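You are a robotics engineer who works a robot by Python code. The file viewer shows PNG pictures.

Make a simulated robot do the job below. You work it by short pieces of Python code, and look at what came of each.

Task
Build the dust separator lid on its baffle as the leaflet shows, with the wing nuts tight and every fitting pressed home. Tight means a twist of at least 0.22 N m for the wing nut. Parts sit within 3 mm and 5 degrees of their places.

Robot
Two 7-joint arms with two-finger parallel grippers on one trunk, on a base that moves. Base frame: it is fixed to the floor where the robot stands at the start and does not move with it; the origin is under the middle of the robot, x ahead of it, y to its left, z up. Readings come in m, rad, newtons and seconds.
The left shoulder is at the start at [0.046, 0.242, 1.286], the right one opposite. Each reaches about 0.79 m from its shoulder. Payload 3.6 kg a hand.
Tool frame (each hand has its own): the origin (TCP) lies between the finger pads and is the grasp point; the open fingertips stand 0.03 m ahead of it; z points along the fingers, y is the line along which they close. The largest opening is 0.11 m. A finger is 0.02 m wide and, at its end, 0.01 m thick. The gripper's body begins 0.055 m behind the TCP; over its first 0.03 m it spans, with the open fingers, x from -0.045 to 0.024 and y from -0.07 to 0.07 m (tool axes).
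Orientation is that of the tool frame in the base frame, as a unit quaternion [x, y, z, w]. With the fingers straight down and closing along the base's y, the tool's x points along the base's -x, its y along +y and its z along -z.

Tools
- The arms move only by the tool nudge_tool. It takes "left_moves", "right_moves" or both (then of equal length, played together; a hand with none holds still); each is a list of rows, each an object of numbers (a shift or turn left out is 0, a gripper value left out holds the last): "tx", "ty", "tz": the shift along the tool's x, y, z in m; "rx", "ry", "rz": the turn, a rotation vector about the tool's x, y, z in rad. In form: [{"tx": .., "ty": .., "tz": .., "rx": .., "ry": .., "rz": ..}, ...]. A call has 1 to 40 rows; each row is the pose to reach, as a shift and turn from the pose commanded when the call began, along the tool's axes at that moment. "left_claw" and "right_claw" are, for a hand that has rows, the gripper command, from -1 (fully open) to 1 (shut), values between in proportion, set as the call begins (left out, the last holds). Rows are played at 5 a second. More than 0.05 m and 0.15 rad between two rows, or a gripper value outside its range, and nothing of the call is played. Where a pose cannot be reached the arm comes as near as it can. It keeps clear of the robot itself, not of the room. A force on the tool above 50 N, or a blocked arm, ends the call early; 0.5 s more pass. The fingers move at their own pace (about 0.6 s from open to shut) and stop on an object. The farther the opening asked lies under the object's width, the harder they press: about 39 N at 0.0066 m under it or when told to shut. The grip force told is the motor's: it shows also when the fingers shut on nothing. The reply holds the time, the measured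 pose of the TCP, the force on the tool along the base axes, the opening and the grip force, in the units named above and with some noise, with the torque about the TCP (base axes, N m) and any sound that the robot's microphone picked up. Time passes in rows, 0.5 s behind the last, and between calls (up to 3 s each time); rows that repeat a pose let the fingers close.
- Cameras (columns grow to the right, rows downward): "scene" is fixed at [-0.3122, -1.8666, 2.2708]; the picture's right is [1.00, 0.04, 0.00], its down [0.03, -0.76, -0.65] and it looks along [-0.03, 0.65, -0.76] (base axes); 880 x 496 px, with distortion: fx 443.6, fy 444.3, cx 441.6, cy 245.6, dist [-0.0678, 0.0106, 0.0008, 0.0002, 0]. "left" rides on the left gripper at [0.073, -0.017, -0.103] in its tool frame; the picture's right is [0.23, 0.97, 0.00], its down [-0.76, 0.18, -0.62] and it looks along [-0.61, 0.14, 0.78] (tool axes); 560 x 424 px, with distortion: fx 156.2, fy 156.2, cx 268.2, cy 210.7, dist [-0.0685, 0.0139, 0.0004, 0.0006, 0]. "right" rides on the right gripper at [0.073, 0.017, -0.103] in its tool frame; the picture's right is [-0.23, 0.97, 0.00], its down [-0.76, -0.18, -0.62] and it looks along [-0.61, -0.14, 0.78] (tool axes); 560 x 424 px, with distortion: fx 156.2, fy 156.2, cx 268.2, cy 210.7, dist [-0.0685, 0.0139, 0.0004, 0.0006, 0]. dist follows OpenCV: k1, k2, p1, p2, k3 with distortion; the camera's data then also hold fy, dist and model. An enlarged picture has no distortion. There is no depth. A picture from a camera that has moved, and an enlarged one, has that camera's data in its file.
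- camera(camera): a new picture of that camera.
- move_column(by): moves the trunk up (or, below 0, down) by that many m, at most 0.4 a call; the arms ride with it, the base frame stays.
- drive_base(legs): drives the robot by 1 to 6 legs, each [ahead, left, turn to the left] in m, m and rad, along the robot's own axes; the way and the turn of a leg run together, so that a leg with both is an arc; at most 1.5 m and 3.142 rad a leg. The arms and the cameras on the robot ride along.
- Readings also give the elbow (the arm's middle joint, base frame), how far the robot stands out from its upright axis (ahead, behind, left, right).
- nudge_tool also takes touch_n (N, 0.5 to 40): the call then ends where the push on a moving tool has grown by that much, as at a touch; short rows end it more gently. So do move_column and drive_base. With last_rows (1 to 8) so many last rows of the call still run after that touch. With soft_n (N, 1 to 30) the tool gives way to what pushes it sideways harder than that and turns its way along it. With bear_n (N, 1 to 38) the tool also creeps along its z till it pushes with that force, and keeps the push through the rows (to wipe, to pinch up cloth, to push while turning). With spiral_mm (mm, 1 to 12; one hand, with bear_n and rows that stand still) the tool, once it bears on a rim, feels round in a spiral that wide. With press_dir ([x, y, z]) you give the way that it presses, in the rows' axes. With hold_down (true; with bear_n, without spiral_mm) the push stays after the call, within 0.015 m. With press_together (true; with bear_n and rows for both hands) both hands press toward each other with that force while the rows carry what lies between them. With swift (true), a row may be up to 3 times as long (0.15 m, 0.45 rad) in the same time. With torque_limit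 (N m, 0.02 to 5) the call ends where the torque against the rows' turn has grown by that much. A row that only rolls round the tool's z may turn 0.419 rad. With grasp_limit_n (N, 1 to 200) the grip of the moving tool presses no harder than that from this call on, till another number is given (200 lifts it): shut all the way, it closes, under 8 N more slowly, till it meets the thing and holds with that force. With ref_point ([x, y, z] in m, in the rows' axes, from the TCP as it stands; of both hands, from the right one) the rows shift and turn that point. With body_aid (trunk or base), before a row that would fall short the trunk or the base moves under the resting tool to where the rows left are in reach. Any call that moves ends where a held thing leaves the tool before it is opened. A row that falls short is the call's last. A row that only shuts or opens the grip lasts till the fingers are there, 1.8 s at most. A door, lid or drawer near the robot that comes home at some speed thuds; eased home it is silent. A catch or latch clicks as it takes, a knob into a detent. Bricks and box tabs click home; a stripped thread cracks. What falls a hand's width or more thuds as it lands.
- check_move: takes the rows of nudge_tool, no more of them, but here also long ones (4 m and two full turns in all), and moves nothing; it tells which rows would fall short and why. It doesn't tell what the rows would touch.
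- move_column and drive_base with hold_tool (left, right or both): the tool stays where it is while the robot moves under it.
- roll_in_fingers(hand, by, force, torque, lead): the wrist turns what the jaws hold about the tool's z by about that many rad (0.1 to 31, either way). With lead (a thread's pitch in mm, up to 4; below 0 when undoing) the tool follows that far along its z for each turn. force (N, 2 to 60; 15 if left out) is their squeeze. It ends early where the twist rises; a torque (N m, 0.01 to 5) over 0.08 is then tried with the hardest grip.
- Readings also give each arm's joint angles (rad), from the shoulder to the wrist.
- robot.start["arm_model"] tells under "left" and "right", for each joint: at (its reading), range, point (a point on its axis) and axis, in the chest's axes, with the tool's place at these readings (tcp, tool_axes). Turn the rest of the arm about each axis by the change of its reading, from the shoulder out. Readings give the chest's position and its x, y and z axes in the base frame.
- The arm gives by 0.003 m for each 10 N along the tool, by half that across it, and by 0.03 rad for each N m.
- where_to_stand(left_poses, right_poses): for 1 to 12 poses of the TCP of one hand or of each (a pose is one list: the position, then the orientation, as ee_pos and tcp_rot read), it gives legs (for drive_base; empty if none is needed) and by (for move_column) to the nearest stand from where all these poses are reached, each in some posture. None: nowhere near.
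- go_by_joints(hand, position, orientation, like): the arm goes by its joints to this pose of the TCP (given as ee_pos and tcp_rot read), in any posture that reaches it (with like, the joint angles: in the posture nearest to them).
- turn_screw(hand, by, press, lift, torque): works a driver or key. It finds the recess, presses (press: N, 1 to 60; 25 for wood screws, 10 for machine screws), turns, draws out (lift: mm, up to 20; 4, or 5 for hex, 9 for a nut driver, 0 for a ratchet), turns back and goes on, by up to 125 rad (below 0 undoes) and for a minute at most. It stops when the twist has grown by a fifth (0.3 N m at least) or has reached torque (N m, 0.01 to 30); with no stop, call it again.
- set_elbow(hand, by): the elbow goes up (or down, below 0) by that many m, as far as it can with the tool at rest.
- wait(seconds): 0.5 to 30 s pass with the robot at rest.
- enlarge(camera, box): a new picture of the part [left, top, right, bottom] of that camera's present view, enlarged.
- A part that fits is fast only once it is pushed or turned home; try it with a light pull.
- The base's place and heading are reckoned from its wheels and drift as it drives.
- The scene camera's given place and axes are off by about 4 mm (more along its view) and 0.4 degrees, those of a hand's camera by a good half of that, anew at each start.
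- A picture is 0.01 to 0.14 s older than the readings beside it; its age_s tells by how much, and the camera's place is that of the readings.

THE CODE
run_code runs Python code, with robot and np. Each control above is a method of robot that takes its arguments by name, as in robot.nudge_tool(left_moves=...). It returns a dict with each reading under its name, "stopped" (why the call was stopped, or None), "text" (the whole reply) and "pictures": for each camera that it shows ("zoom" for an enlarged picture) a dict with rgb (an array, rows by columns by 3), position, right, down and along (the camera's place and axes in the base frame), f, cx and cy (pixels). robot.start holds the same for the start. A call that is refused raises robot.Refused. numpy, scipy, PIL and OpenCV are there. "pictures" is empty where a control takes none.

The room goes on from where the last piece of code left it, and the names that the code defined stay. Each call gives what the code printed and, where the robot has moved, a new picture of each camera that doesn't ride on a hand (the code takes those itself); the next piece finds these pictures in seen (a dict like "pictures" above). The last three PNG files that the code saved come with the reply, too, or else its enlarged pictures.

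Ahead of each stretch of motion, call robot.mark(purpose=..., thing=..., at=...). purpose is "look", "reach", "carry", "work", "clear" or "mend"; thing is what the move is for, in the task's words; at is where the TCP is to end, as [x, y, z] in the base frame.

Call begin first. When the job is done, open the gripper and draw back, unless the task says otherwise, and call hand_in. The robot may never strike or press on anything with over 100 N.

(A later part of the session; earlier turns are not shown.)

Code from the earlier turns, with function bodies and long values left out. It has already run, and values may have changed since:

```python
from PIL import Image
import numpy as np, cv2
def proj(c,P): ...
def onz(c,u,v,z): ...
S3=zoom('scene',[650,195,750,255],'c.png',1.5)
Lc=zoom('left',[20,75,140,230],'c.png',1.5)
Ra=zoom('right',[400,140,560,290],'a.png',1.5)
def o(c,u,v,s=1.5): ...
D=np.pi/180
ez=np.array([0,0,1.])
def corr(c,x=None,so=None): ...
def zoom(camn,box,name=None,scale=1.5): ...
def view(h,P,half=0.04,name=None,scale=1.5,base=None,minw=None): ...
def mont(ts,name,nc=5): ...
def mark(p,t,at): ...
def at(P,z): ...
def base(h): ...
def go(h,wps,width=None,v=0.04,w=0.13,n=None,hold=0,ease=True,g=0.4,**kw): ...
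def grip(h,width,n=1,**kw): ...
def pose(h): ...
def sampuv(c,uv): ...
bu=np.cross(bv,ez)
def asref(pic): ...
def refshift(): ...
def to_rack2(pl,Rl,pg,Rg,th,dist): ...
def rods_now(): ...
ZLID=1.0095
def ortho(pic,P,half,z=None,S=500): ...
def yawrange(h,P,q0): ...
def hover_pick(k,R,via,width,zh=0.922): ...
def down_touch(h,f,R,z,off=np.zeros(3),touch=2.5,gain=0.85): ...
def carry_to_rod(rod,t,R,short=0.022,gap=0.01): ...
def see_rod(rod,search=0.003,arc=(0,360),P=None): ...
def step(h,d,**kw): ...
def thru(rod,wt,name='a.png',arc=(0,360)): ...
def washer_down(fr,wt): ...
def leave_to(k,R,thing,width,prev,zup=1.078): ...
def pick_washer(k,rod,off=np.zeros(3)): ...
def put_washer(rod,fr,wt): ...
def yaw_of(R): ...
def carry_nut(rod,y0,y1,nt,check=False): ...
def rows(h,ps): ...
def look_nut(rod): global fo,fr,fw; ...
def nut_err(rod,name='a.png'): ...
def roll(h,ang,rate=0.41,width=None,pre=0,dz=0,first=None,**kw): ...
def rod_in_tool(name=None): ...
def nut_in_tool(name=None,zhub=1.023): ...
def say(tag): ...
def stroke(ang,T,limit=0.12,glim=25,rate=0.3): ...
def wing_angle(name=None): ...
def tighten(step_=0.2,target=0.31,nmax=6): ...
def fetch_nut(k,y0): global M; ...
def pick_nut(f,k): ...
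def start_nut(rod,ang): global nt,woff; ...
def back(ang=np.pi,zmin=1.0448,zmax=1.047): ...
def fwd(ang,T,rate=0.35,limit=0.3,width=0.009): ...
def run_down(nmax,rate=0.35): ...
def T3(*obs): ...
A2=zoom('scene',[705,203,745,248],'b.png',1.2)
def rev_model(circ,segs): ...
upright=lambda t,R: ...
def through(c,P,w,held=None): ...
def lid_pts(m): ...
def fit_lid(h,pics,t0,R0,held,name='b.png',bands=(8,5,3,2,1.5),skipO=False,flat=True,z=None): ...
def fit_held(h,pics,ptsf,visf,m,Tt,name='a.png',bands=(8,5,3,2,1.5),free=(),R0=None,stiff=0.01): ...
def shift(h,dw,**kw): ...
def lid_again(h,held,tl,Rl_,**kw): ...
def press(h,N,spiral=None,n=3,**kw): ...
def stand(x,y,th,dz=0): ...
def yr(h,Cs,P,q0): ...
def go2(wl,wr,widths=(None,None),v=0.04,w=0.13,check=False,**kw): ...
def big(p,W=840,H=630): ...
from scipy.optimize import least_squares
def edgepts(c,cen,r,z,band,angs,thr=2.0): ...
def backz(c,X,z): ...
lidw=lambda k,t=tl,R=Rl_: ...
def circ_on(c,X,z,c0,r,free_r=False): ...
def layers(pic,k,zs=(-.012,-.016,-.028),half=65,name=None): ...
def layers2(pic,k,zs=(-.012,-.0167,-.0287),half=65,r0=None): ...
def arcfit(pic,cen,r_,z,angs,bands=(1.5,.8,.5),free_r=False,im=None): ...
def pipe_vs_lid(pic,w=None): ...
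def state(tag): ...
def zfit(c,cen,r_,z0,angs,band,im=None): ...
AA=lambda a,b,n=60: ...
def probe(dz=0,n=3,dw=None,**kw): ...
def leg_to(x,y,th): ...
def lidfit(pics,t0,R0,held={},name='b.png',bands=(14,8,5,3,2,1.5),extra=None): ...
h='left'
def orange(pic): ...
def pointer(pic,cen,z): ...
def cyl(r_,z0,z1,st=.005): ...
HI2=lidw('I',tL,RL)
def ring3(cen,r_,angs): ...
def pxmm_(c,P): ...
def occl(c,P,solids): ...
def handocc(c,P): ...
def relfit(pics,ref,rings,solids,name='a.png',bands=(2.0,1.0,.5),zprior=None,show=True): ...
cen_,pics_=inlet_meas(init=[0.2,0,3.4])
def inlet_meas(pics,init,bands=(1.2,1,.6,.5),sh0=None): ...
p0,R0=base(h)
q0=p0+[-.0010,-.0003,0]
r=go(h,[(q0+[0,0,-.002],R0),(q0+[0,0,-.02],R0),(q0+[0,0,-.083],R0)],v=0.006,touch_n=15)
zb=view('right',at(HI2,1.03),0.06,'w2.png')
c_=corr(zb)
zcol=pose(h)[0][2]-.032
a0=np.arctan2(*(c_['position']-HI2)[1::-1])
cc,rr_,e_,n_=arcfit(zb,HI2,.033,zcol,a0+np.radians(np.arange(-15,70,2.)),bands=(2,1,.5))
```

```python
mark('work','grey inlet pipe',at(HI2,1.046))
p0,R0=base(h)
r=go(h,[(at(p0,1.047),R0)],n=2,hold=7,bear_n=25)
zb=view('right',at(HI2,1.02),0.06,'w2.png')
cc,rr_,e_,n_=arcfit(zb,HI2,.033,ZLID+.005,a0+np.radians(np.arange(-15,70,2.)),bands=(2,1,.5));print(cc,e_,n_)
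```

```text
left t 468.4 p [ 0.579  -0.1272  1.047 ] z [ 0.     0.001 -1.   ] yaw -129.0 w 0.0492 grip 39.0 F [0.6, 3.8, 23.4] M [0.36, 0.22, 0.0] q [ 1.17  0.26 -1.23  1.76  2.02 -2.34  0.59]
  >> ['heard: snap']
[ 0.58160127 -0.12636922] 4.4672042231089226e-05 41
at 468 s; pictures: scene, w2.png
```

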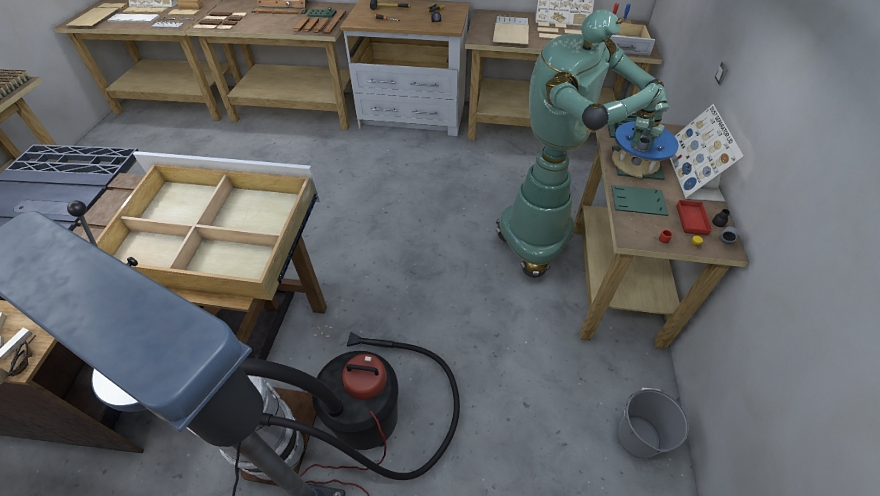

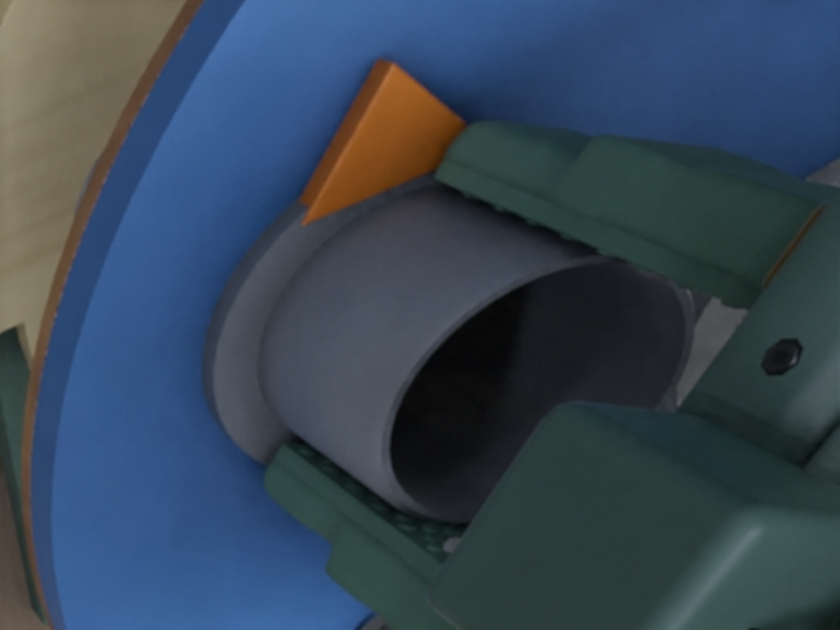

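```python
r=probe(-.0013,5)
mark('clear','grey inlet pipe',at(HI2,1.12))
r=grip(h,0.064,n=3)
```

```text
t 469.5 p [0.5796, -0.1273, 1.0468] F [0.14, 3.32, 20.45] [0.1, 2.8, 20.2] M [0.28, 0.21, -0.02] [] None
left t 472.0 p [ 0.5786 -0.1285  1.0473] z [ 0.  0. -1.] yaw -128.9 w 0.0643 grip 0.0 F [-0.4, -0.2, -0.1] M [0.02, 0.01, 0.02] q [ 1.17  0.26 -1.23  1.77  2.02 -2.34  0.59]
  >> ['heard: pop']
at 472 s; pictures: scene
```

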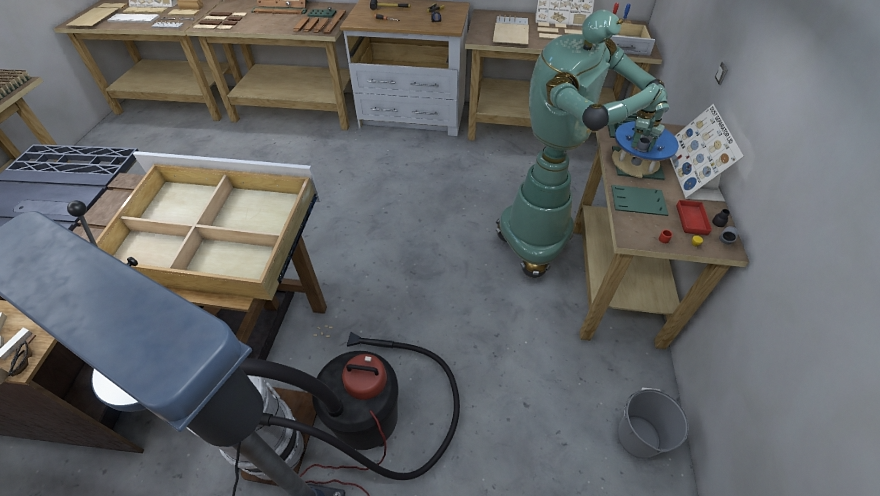

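```python
def Pmeas():
    b=view('right',np.array([0.592,0.029,1.0]),0.025);return layers2(b,'P')
imP0=Pmeas()
mark('mend','grey inlet pipe',at(HI2,1.047))
r=grip(h,0.0,n=2)
for k in range(6):
    if 'snap' in r['text']: break
    r=probe(.0005)
imP1=Pmeas();mont([imP0,imP1],'a.png',2)
```

```text
P t 472.0 top [0.5902 0.0286] e 0.041mm n 120 px/mm 7.3
   z -0.012 off mm [0.29 0.14] e 0.050 n 65
   z -0.0167 off mm [-0.75  0.  ] e 0.056 n 54
   z -0.0287 off mm [ 2.14 -0.73] e 0.193 n 16
left t 473.0 p [ 0.5783 -0.1283  1.0471] z [ 0.002 -0.001 -1.   ] yaw -128.9 w 0.0491 grip 38.6 F [-1.9, 1.5, 1.9] M [0.0, 0.07, 0.01] q [ 1.17  0.26 -1.23  1.77  2.02 -2.34  0.59]
  >> ['heard: snap']
P t 473.0 top [0.5902 0.0283] e 0.038mm n 120 px/mm 7.3
   z -0.012 off mm [0.28 0.14] e 0.050 n 66
   z -0.0167 off mm [-0.77  0.02] e 0.056 n 58
   z -0.0287 off mm [1.72 0.51] e 0.458 n 16
at 473 s; pictures: scene, a.png
```

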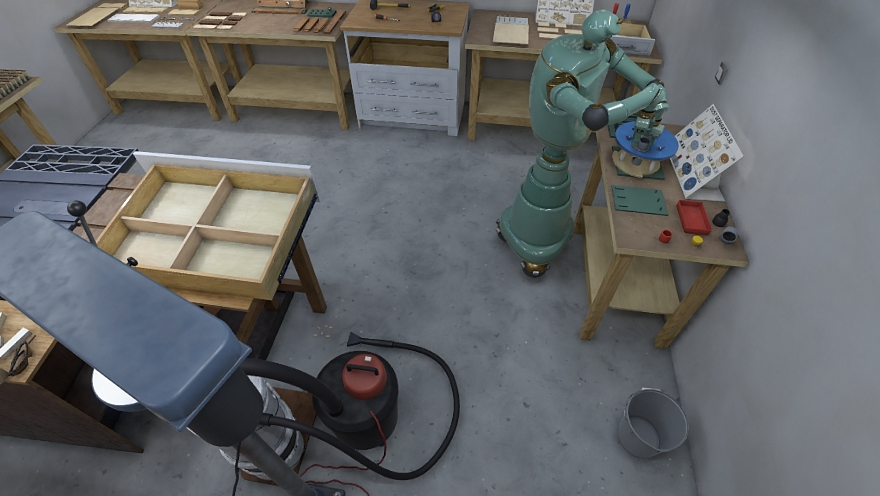

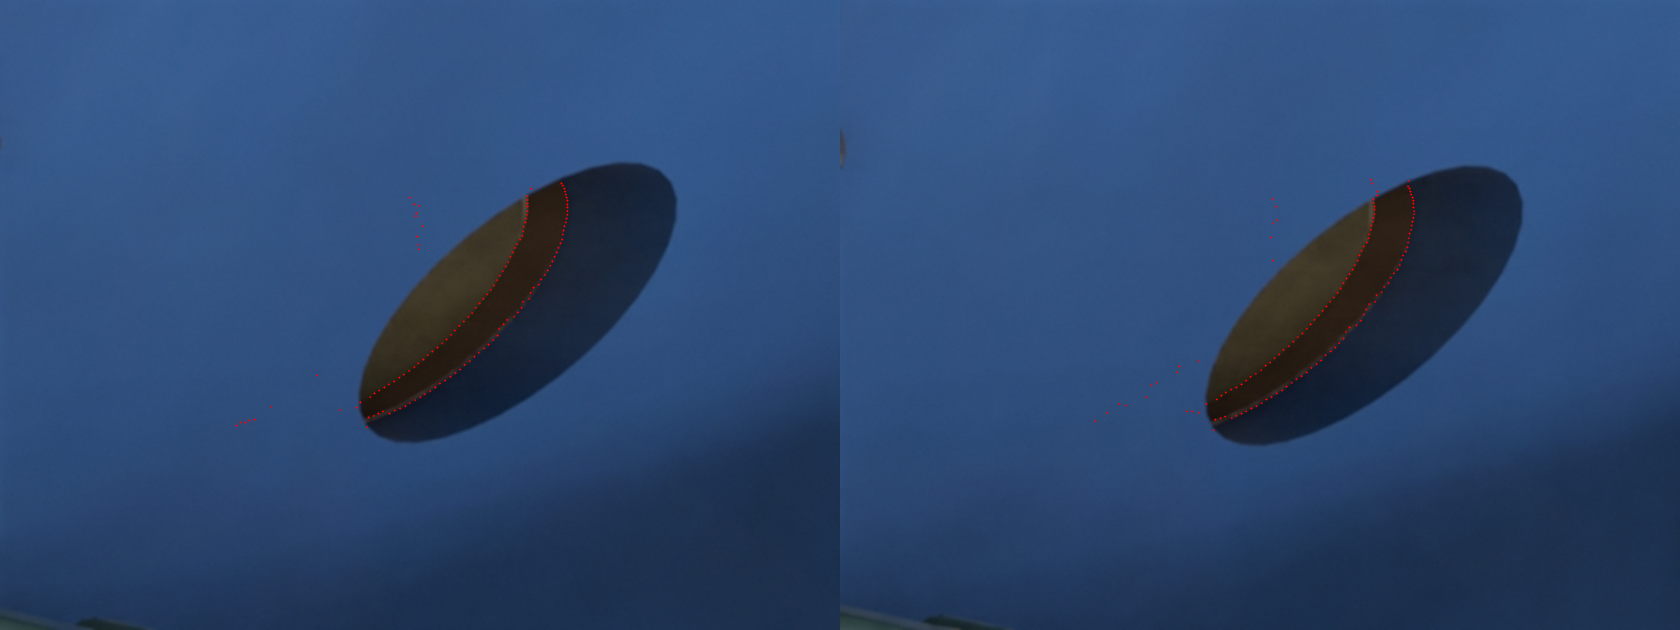

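```python
for dz in (-.0005,-.0006,-.0007,-.0007):
    r=probe(dz,4)
    if 'pop' in r['text'] or r[h+'_mean force'][2]<-4: break
```

```text
t 473.9 p [0.5792, -0.1287, 1.0473] F [0.03, 2.38, 18.04] [0.1, 1.8, 17.9] M [0.18, 0.1, -0.01] [] None
t 474.8 p [0.5792, -0.1287, 1.0473] F [-0.25, 2.77, 17.67] [-0.9, 2.9, 17.2] M [0.14, 0.09, -0.01] [] None
t 475.7 p [0.5792, -0.1287, 1.0473] F [-0.32, 2.64, 18.11] [0.2, 2.1, 16.9] M [0.21, 0.06, 0.06] [] None
t 476.6 p [0.5792, -0.1288, 1.0473] F [-0.81, 3.04, 15.1] [-0.5, 2.4, 16.1] M [0.16, -0.01, -0.01] [] None
at 477 s; pictures: scene
```

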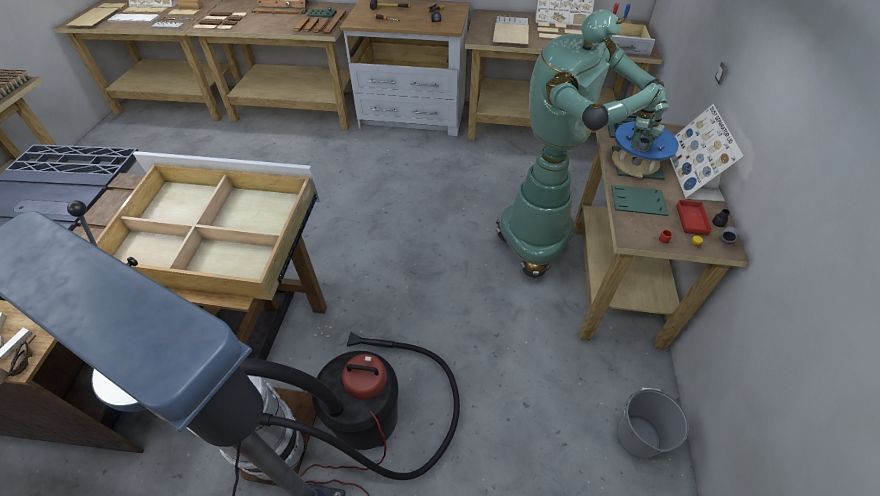

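```python
r=probe(-.0036,4)
for dz in (-.0008,-.0008,-.0008,-.0008):
    if 'pop' in r['text'] or r[h+'_mean force'][2]<-3.5: break
    r=probe(dz,3)
```

```text
t 477.5 p [0.5792, -0.1288, 1.0473] F [-0.87, 2.18, 8.06] [-1.3, 2.1, 7.9] M [0.04, -0.01, 0.03] [] None
t 478.2 p [0.5792, -0.1288, 1.0473] F [-1.13, 1.92, 5.68] [0.0, 1.5, 5.1] M [0.06, 0.01, 0.02] [] None
t 478.9 p [0.5792, -0.1288, 1.0473] F [-1.1, 1.59, 2.94] [-1.0, 0.7, 2.7] M [0.03, 0.02, 0.05] [] None
t 479.6 p [0.5792, -0.1288, 1.0473] F [-1.34, 0.43, 1.19] [-1.2, 1.7, 1.0] M [-0.01, -0.07, -0.01] [] None
t 480.3 p [0.5792, -0.1288, 1.0473] F [0.94, 1.02, -0.03] [1.2, 1.6, 0.6] M [0.01, -0.01, 0.0] [] None
at 480 s; pictures: scene
```

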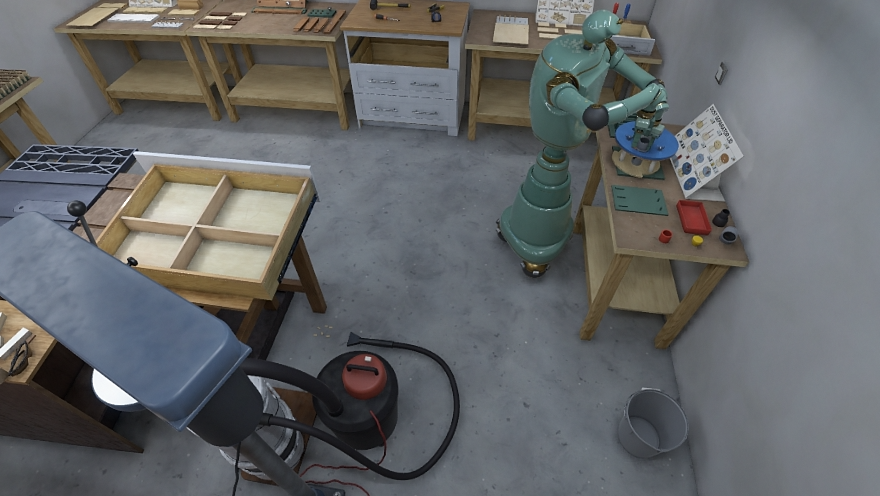

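```python
r=probe(-.0016,4)
if 'pop' not in r['text']:
    r=probe(.0012,2)
    mark('clear','grey inlet pipe',at(HI2,1.12))
    r=grip(h,0.064,n=4)
```

```text
t 481.2 p [0.5792, -0.1288, 1.0473] F [1.32, 1.85, -3.07] [1.9, 2.4, -3.9] M [0.03, 0.01, 0.06] [] None
t 481.7 p [0.5792, -0.1288, 1.0473] F None [1.1, 2.3, -0.3] M [0.03, 0.03, -0.02] [] None
left t 482.9 p [ 0.5787 -0.1291  1.0479] z [ 0.003 -0.    -1.   ] yaw -128.9 w 0.0645 grip 0.0 F [-0.6, -0.1, -0.4] M [0.0, 0.04, 0.03] q [ 1.18  0.26 -1.24  1.77  2.02 -2.33  0.59]
at 483 s; pictures: scene
```

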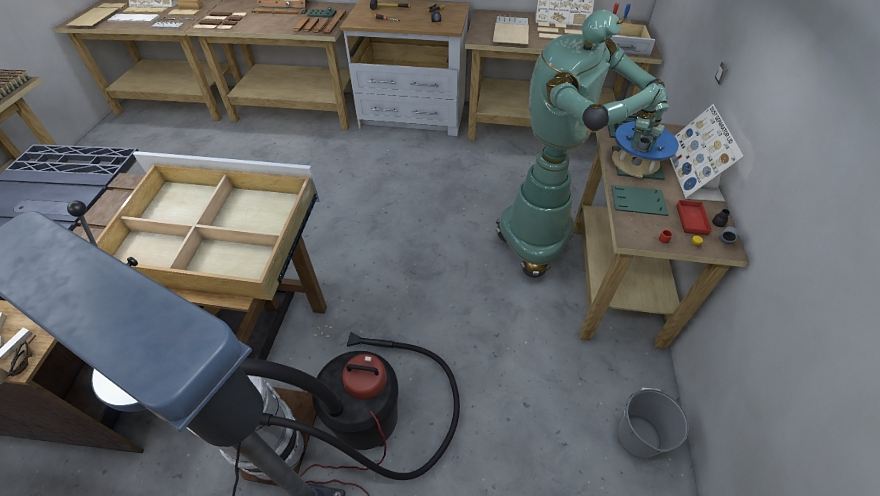

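```python
FP=zoom('scene',[655,200,750,255],'w1.png',1.5)
FE=zoom('scene',[700,200,750,250],'w2.png',1.5)
mont([cv2.resize(A2['rgb'],(840,630)),cv2.resize(S3['rgb'],(840,630)),cv2.resize(Lc['rgb'],(840,630)),cv2.resize(Ra['rgb'],(840,630))],'a.png',2)
```

```text
at 483 s; pictures: w1.png, w2.png, a.png
```

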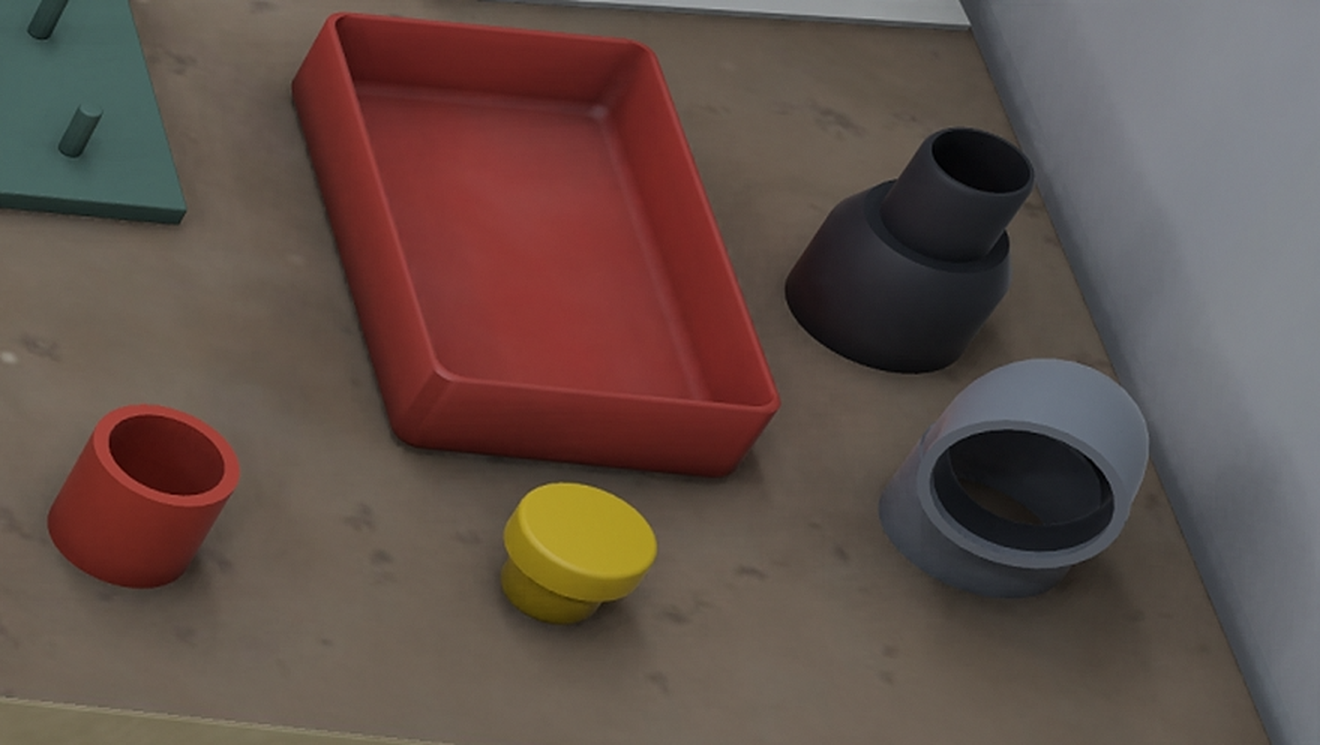

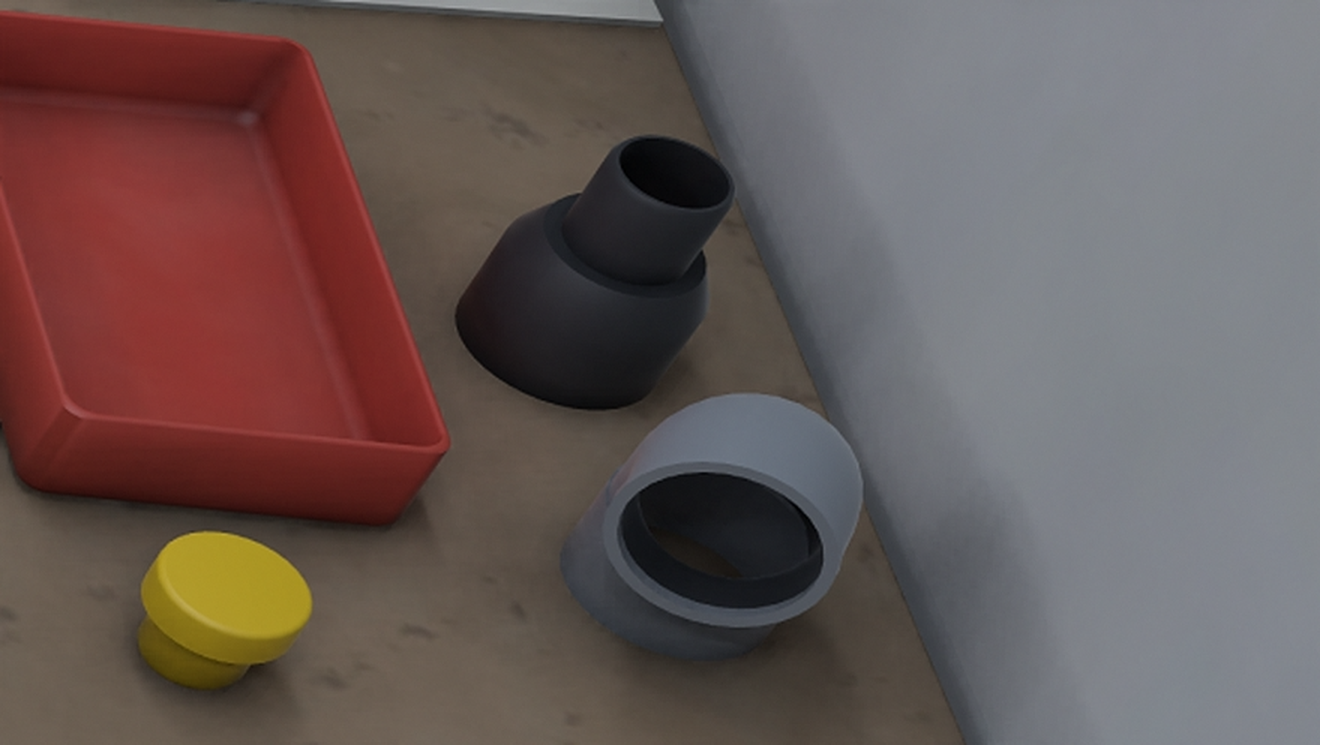

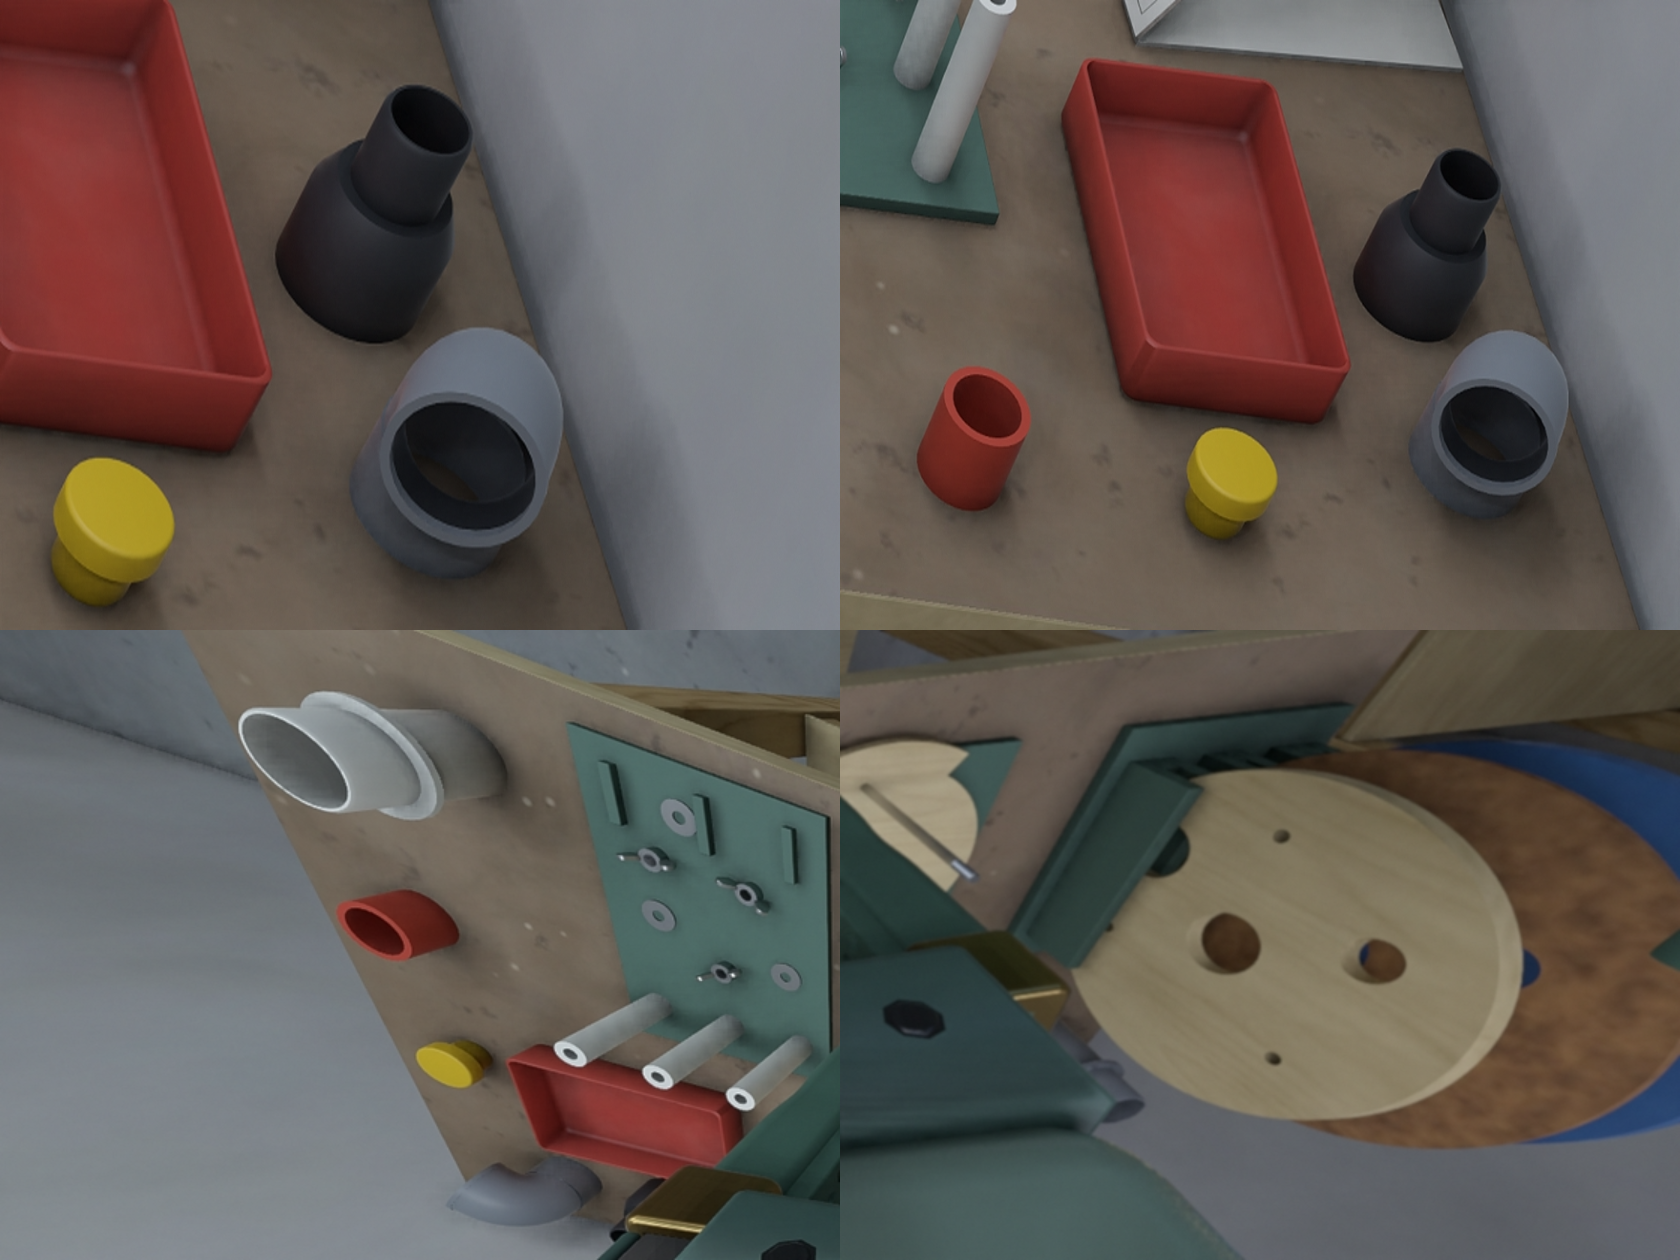

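```python
cF=corr(FP);cE=corr(FE);ZB=0.860
W_=[onz(cE,*o(FE,u,v,1.5)[1:],ZB) for u,v in ((668,35),(735,190),(880,535),(965,740))];print('wall at bench',np.round(W_,3),[round(float(a@bu),4) for a in W_])
def curvefit(pics,curves,x0,scale,bands=(8,5,3,2),name='a.png',fix=None,thr=2.0,prior=None,show=True):
    """curves(x,c)-> list of (N x 3) visible polylines"""
    x=np.array(x0,float);cs=[corr(p) for p in pics];scale=np.array(scale,float)
    for band in bands:
        data=[]
        for c in cs:
            Hh,Ww=c['rgb'].shape[:2]
            for j,P in enumerate(curves(x,c)):
                uv=proj(c,P);d=np.gradient(uv,axis=0);nn=np.c_[-d[:,1],d[:,0]];nn/=np.linalg.norm(nn,axis=1)[:,None]+1e-12
                ok=(uv[:,0]>4)&(uv[:,0]<Ww-5)&(uv[:,1]>4)&(uv[:,1]<Hh-5)
                if c['name']!='scene': ok&=~handocc(c,P)
                s=np.linspace(-band,band,int(8*band)+1);X=uv[:,None]+s[None,:,None]*nn[:,None]
                g=np.linalg.norm(sampuv(c,X+.7*nn[:,None])-sampuv(c,X-.7*nn[:,None]),axis=-1);jj=(g*np.exp(-.5*(s/band/1.2)**2)).argmax(1);gm=g[np.arange(len(P)),jj]
                k=ok&(gm>thr)&(jj>0)&(jj<len(s)-1);data.append((c,j,k,X[np.arange(len(P)),jj][k],nn[k],np.minimum(1,gm[k]/10)**.5))
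        def f(y):
            xx=x+y*scale;cv={id(c):curves(xx,c) for c in cs}
            return np.concatenate([w*((proj(c,cv[id(c)][j][k])-X)*nn).sum(1) for c,j,k,X,nn,w in data if k.any()]+[(xx-np.array(x0))/np.maximum(scale,1e-12)*.3]+([prior(xx)] if prior else []))
        s=least_squares(f,np.zeros(len(x)),loss='cauchy',f_scale=max(.5,band/4),max_nfev=15,diff_step=None);x=x+s.x*scale
    if show:
        ims=[]
        for c in cs:
            k=840/c['rgb'].shape[1];im=cv2.resize(c['rgb'],None,fx=k,fy=k,interpolation=cv2.INTER_CUBIC);im=np.ascontiguousarray(np.pad(im,((0,max(0,630-im.shape[0])),(0,0),(0,0)))[:630,:840])
            for P in curves(x,c):
                if c['name']!='scene': P=P[~handocc(c,P)]
                if len(P):
                    for u in proj(c,P):
                        if np.abs(u).max()<5000: cv2.circle(im,(int(round((u[0]+.5)*k-.5)),int(round((u[1]+.5)*k-.5))),1,(0,255,0),-1)
            ims.append(im)
        curvefit.ims=ims
        if name: mont(ims,name,2)
    print('n',sum(int(d[2].sum()) for d in data),'med px %.2f'%np.median(np.abs(s.fun)),np.round(x,4).tolist());return x
def arc_(c,C0,r_,half=180,far=False,n=40):
    a0=np.arctan2(*(c['position']-np.array(C0))[1::-1])+(np.pi if far else 0);return ring3(np.array(C0),r_,a0+np.radians(np.linspace(-half,half,n)))
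def sides_(c,xy,r0,z0,z1,r1=None,n=10):
    d=c['position'][:2]-np.array(xy);a0=np.arctan2(d[1],d[0]);da=np.arccos(min(.999,r0/np.linalg.norm(d)));z=np.linspace(z0,z1,n);rr=np.linspace(r0,r1 or r0,n)
    return [np.c_[xy[0]+rr*np.cos(a0+s*da),xy[1]+rr*np.sin(a0+s*da),z] for s in(1,-1)]
cuffc=lambda x,c:[arc_(c,[x[0],x[1],ZB+x[2]],x[3]),arc_(c,[x[0],x[1],ZB+x[2]],x[4]),arc_(c,[x[0],x[1],ZB],x[3],80)]+sides_(c,x[:2],x[3],ZB+.004,ZB+x[2]-.004)
z_c=view('scene',np.array([.61,-.573,.88]),.03);xC=curvefit([z_c],cuffc,[.610,-.573,.038,.020,.0165],[.005]*5,bands=(16,10,6,3,2),name=None);i1=curvefit.ims
plugc=lambda x,c:[arc_(c,[x[0],x[1],ZB+x[2]],x[3]),arc_(c,[x[0],x[1],ZB+x[4]],x[3],80),arc_(c,[x[0],x[1],ZB],x[5],80)]
z_p=view('scene',np.array([.741,-.592,.875]),.03);xP=curvefit([z_p],plugc,[.741,-.592,.028,.020,.017,.015],[.005]*6,bands=(16,10,6,3,2),name=None);i2=curvefit.ims
redc=lambda x,c:[arc_(c,[x[0],x[1],ZB+x[2]],x[3]),arc_(c,[x[0],x[1],ZB],x[4],80),arc_(c,[x[0],x[1],ZB+x[5]],x[6],110),arc_(c,[x[0],x[1],ZB+x[5]],x[7],80)]+sides_(c,x[:2],x[4],ZB+.003,ZB+.028)+sides_(c,x[:2],x[7],ZB+x[5]+.012,ZB+x[2]-.004)
z_r=view('scene',np.array([.899,-.455,.90]),.04);xR=curvefit([z_r],redc,[.899,-.455,.080,.0135,.029,.05,.021,.016],[.005]*8,bands=(16,10,6,3,2),name=None);i3=curvefit.ims
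mont(i1+i2+i3,'a.png',2)
```

```text
wall at bench [[ 0.987 -0.322  0.86 ]
 [ 0.98  -0.393  0.86 ]
 [ 0.964 -0.539  0.86 ]
 [ 0.955 -0.62   0.86 ]] [1.0152, 1.0155, 1.0148, 1.014]
n 121 med px 0.16 [0.6066, -0.5782, 0.0445, 0.0177, 0.0177]
n 120 med px 0.19 [0.7412, -0.5945, 0.0312, 0.0207, 0.02, 0.0134]
n 194 med px 0.10 [0.8987, -0.4612, 0.0835, 0.0001, 0.0286, 0.0422, 0.0225, 0.0174]
at 483 s; pictures: a.png
```

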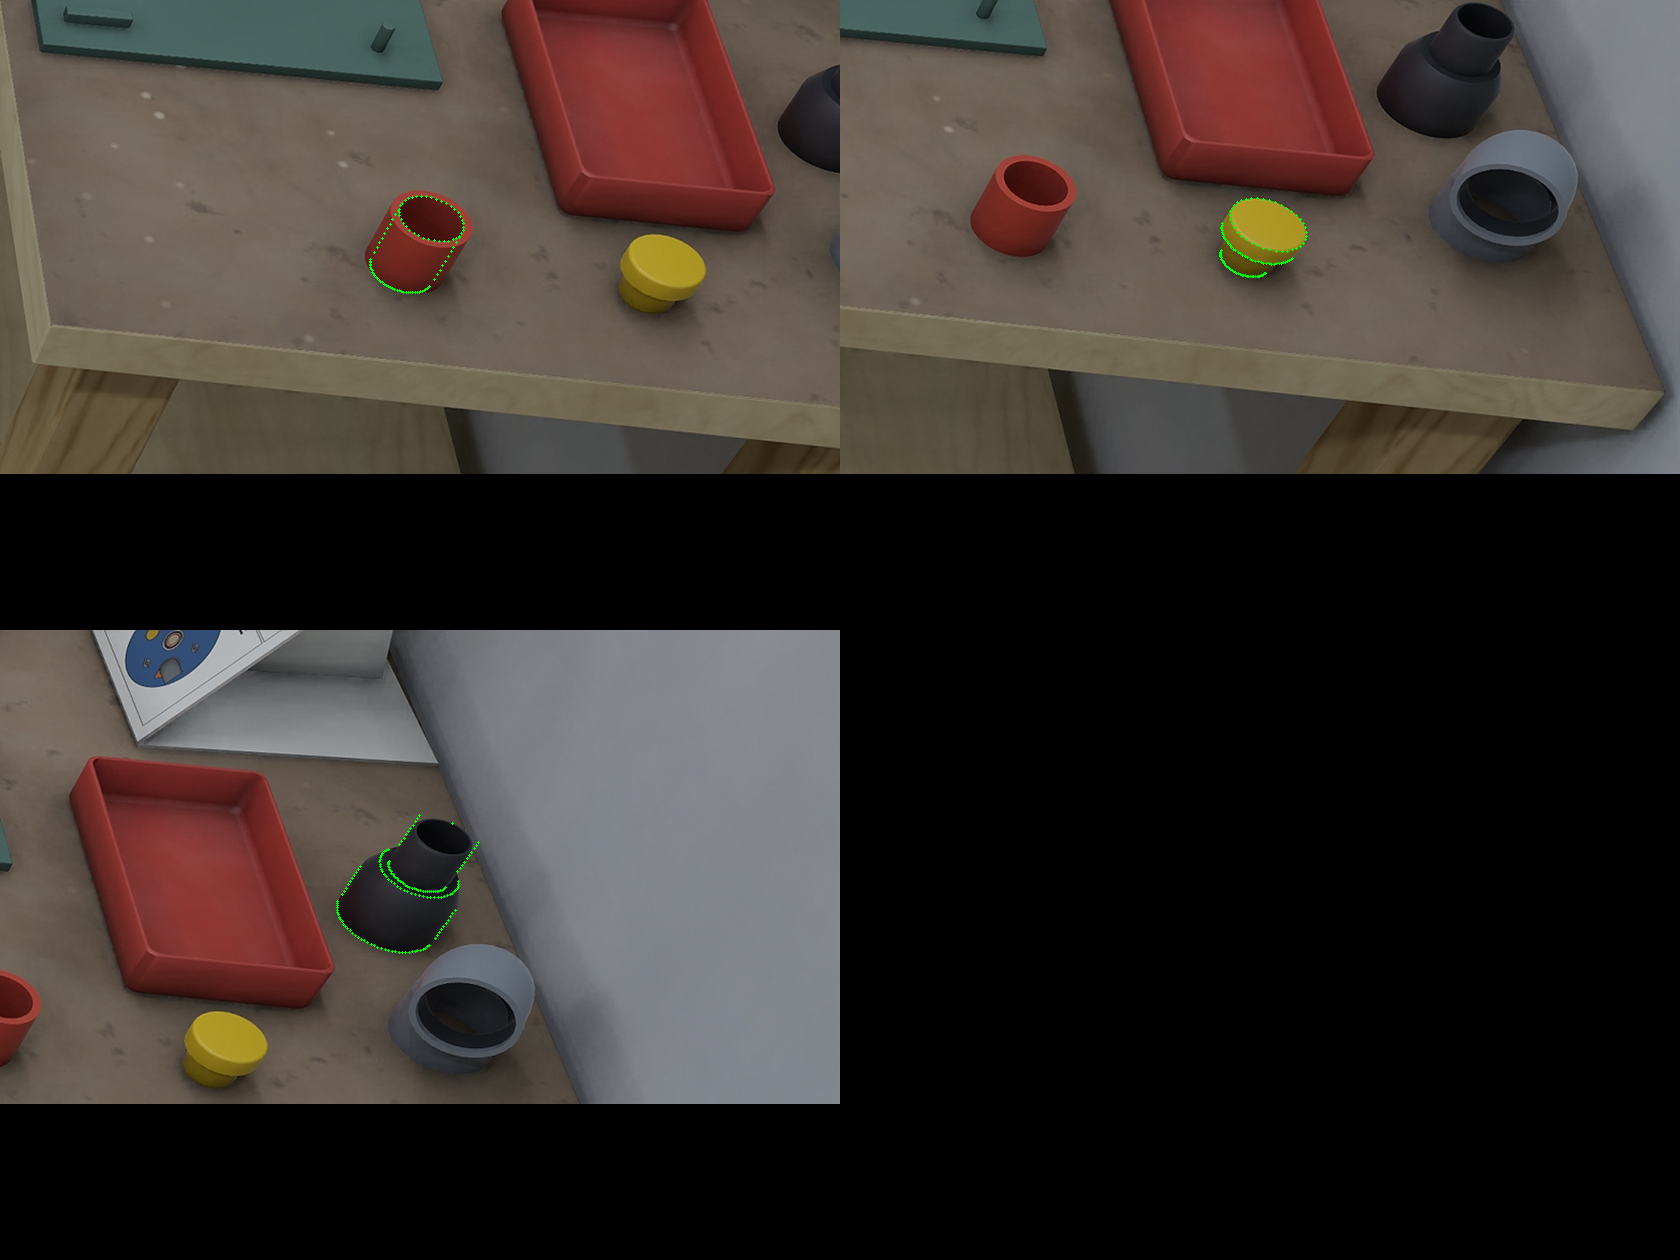

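```python
xC=curvefit([z_c],cuffc,[.6085,-.5755,.040,.0215,.0177],[.003]*5,bands=(3,2,1.5),name=None);i1=curvefit.ims
xR=curvefit([z_r],redc,[.8987,-.4612,.072,.0148,.0286,.0422,.0225,.0174],[.003]*8,bands=(4,3,2,1.5),name=None);i3=curvefit.ims
def mouth_(x,r_,back=0,n=60):
    d=np.array([np.cos(x[2]),np.sin(x[2]),0]);s=np.array([-d[1],d[0],0]);a=np.linspace(0,2*np.pi,n);C0=np.array([x[0],x[1],ZB+x[4]])+(x[3]-back)*d
    return C0+r_*(np.cos(a)[:,None]*s+np.sin(a)[:,None]*ez)
elbc=lambda x,c:[arc_(c,[x[0],x[1],ZB],x[5],75),mouth_(x,x[5]),mouth_(x,x[6])]+sides_(c,x[:2],x[5],ZB+.002,ZB+.025)[:0]
# start values from picked points
b=[onz(cE,*o(FE,u,v,1.5)[1:],ZB)[:2] for u,v in ((562,575),(600,625),(690,660),(750,648))];s_=least_squares(lambda q:np.linalg.norm(np.array(b)-q,axis=1)-.0286,[.89,-.56]);print(s_.x)
mp=np.array([o(FE,u,v,1.5)[1:] for u,v in ((603,525),(640,478),(705,462),(790,485),(841,555),(810,605),(742,627),(650,598))])
def f(q):
    U=proj(cE,mouth_(np.r_[s_.x,q],.0286,n=720));return np.linalg.norm(mp[:,None]-U[None],axis=-1).min(1)
for ph in (-120,-95):
    s2=least_squares(f,[ph*D,.045,.07],x_scale=[.1,.01,.01],diff_step=1e-3);print(np.degrees(s2.x[0]),s2.x[1:],s2.fun.round(1))
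xE=curvefit([FE,A2],elbc,np.r_[s_.x,s2.x,.0286,.0245],[.003,.003,.05,.005,.005,.001,.001],bands=(4,3,2,1.5),name=None);i4=curvefit.ims;print(np.degrees(xE[2]),'u',xE[:2]@bu[:2])
mont(i1+i3+i4,'a.png',2)
```

```text
n 140 med px 0.03 [0.6096, -0.574, 0.04, 0.0224, 0.0178]
n 199 med px 0.03 [0.8987, -0.4612, 0.0726, 0.0152, 0.0286, 0.0422, 0.0225, 0.0175]
[ 0.89125225 -0.56249654]
-125.72664867043245 [0.04275952 0.05641708] [1.3 0.3 0.3 0.2 0.9 0.6 1.4 1. ]
-125.35163943690003 [0.04031415 0.05450122] [1.2 0.1 0.5 0.3 1.  0.3 1.7 1. ]
n 314 med px 0.24 [0.8918, -0.5628, -2.2164, 0.044, 0.0566, 0.0288, 0.0251]
-126.99157545329098 u 0.9451635556360181
at 483 s; pictures: a.png
```

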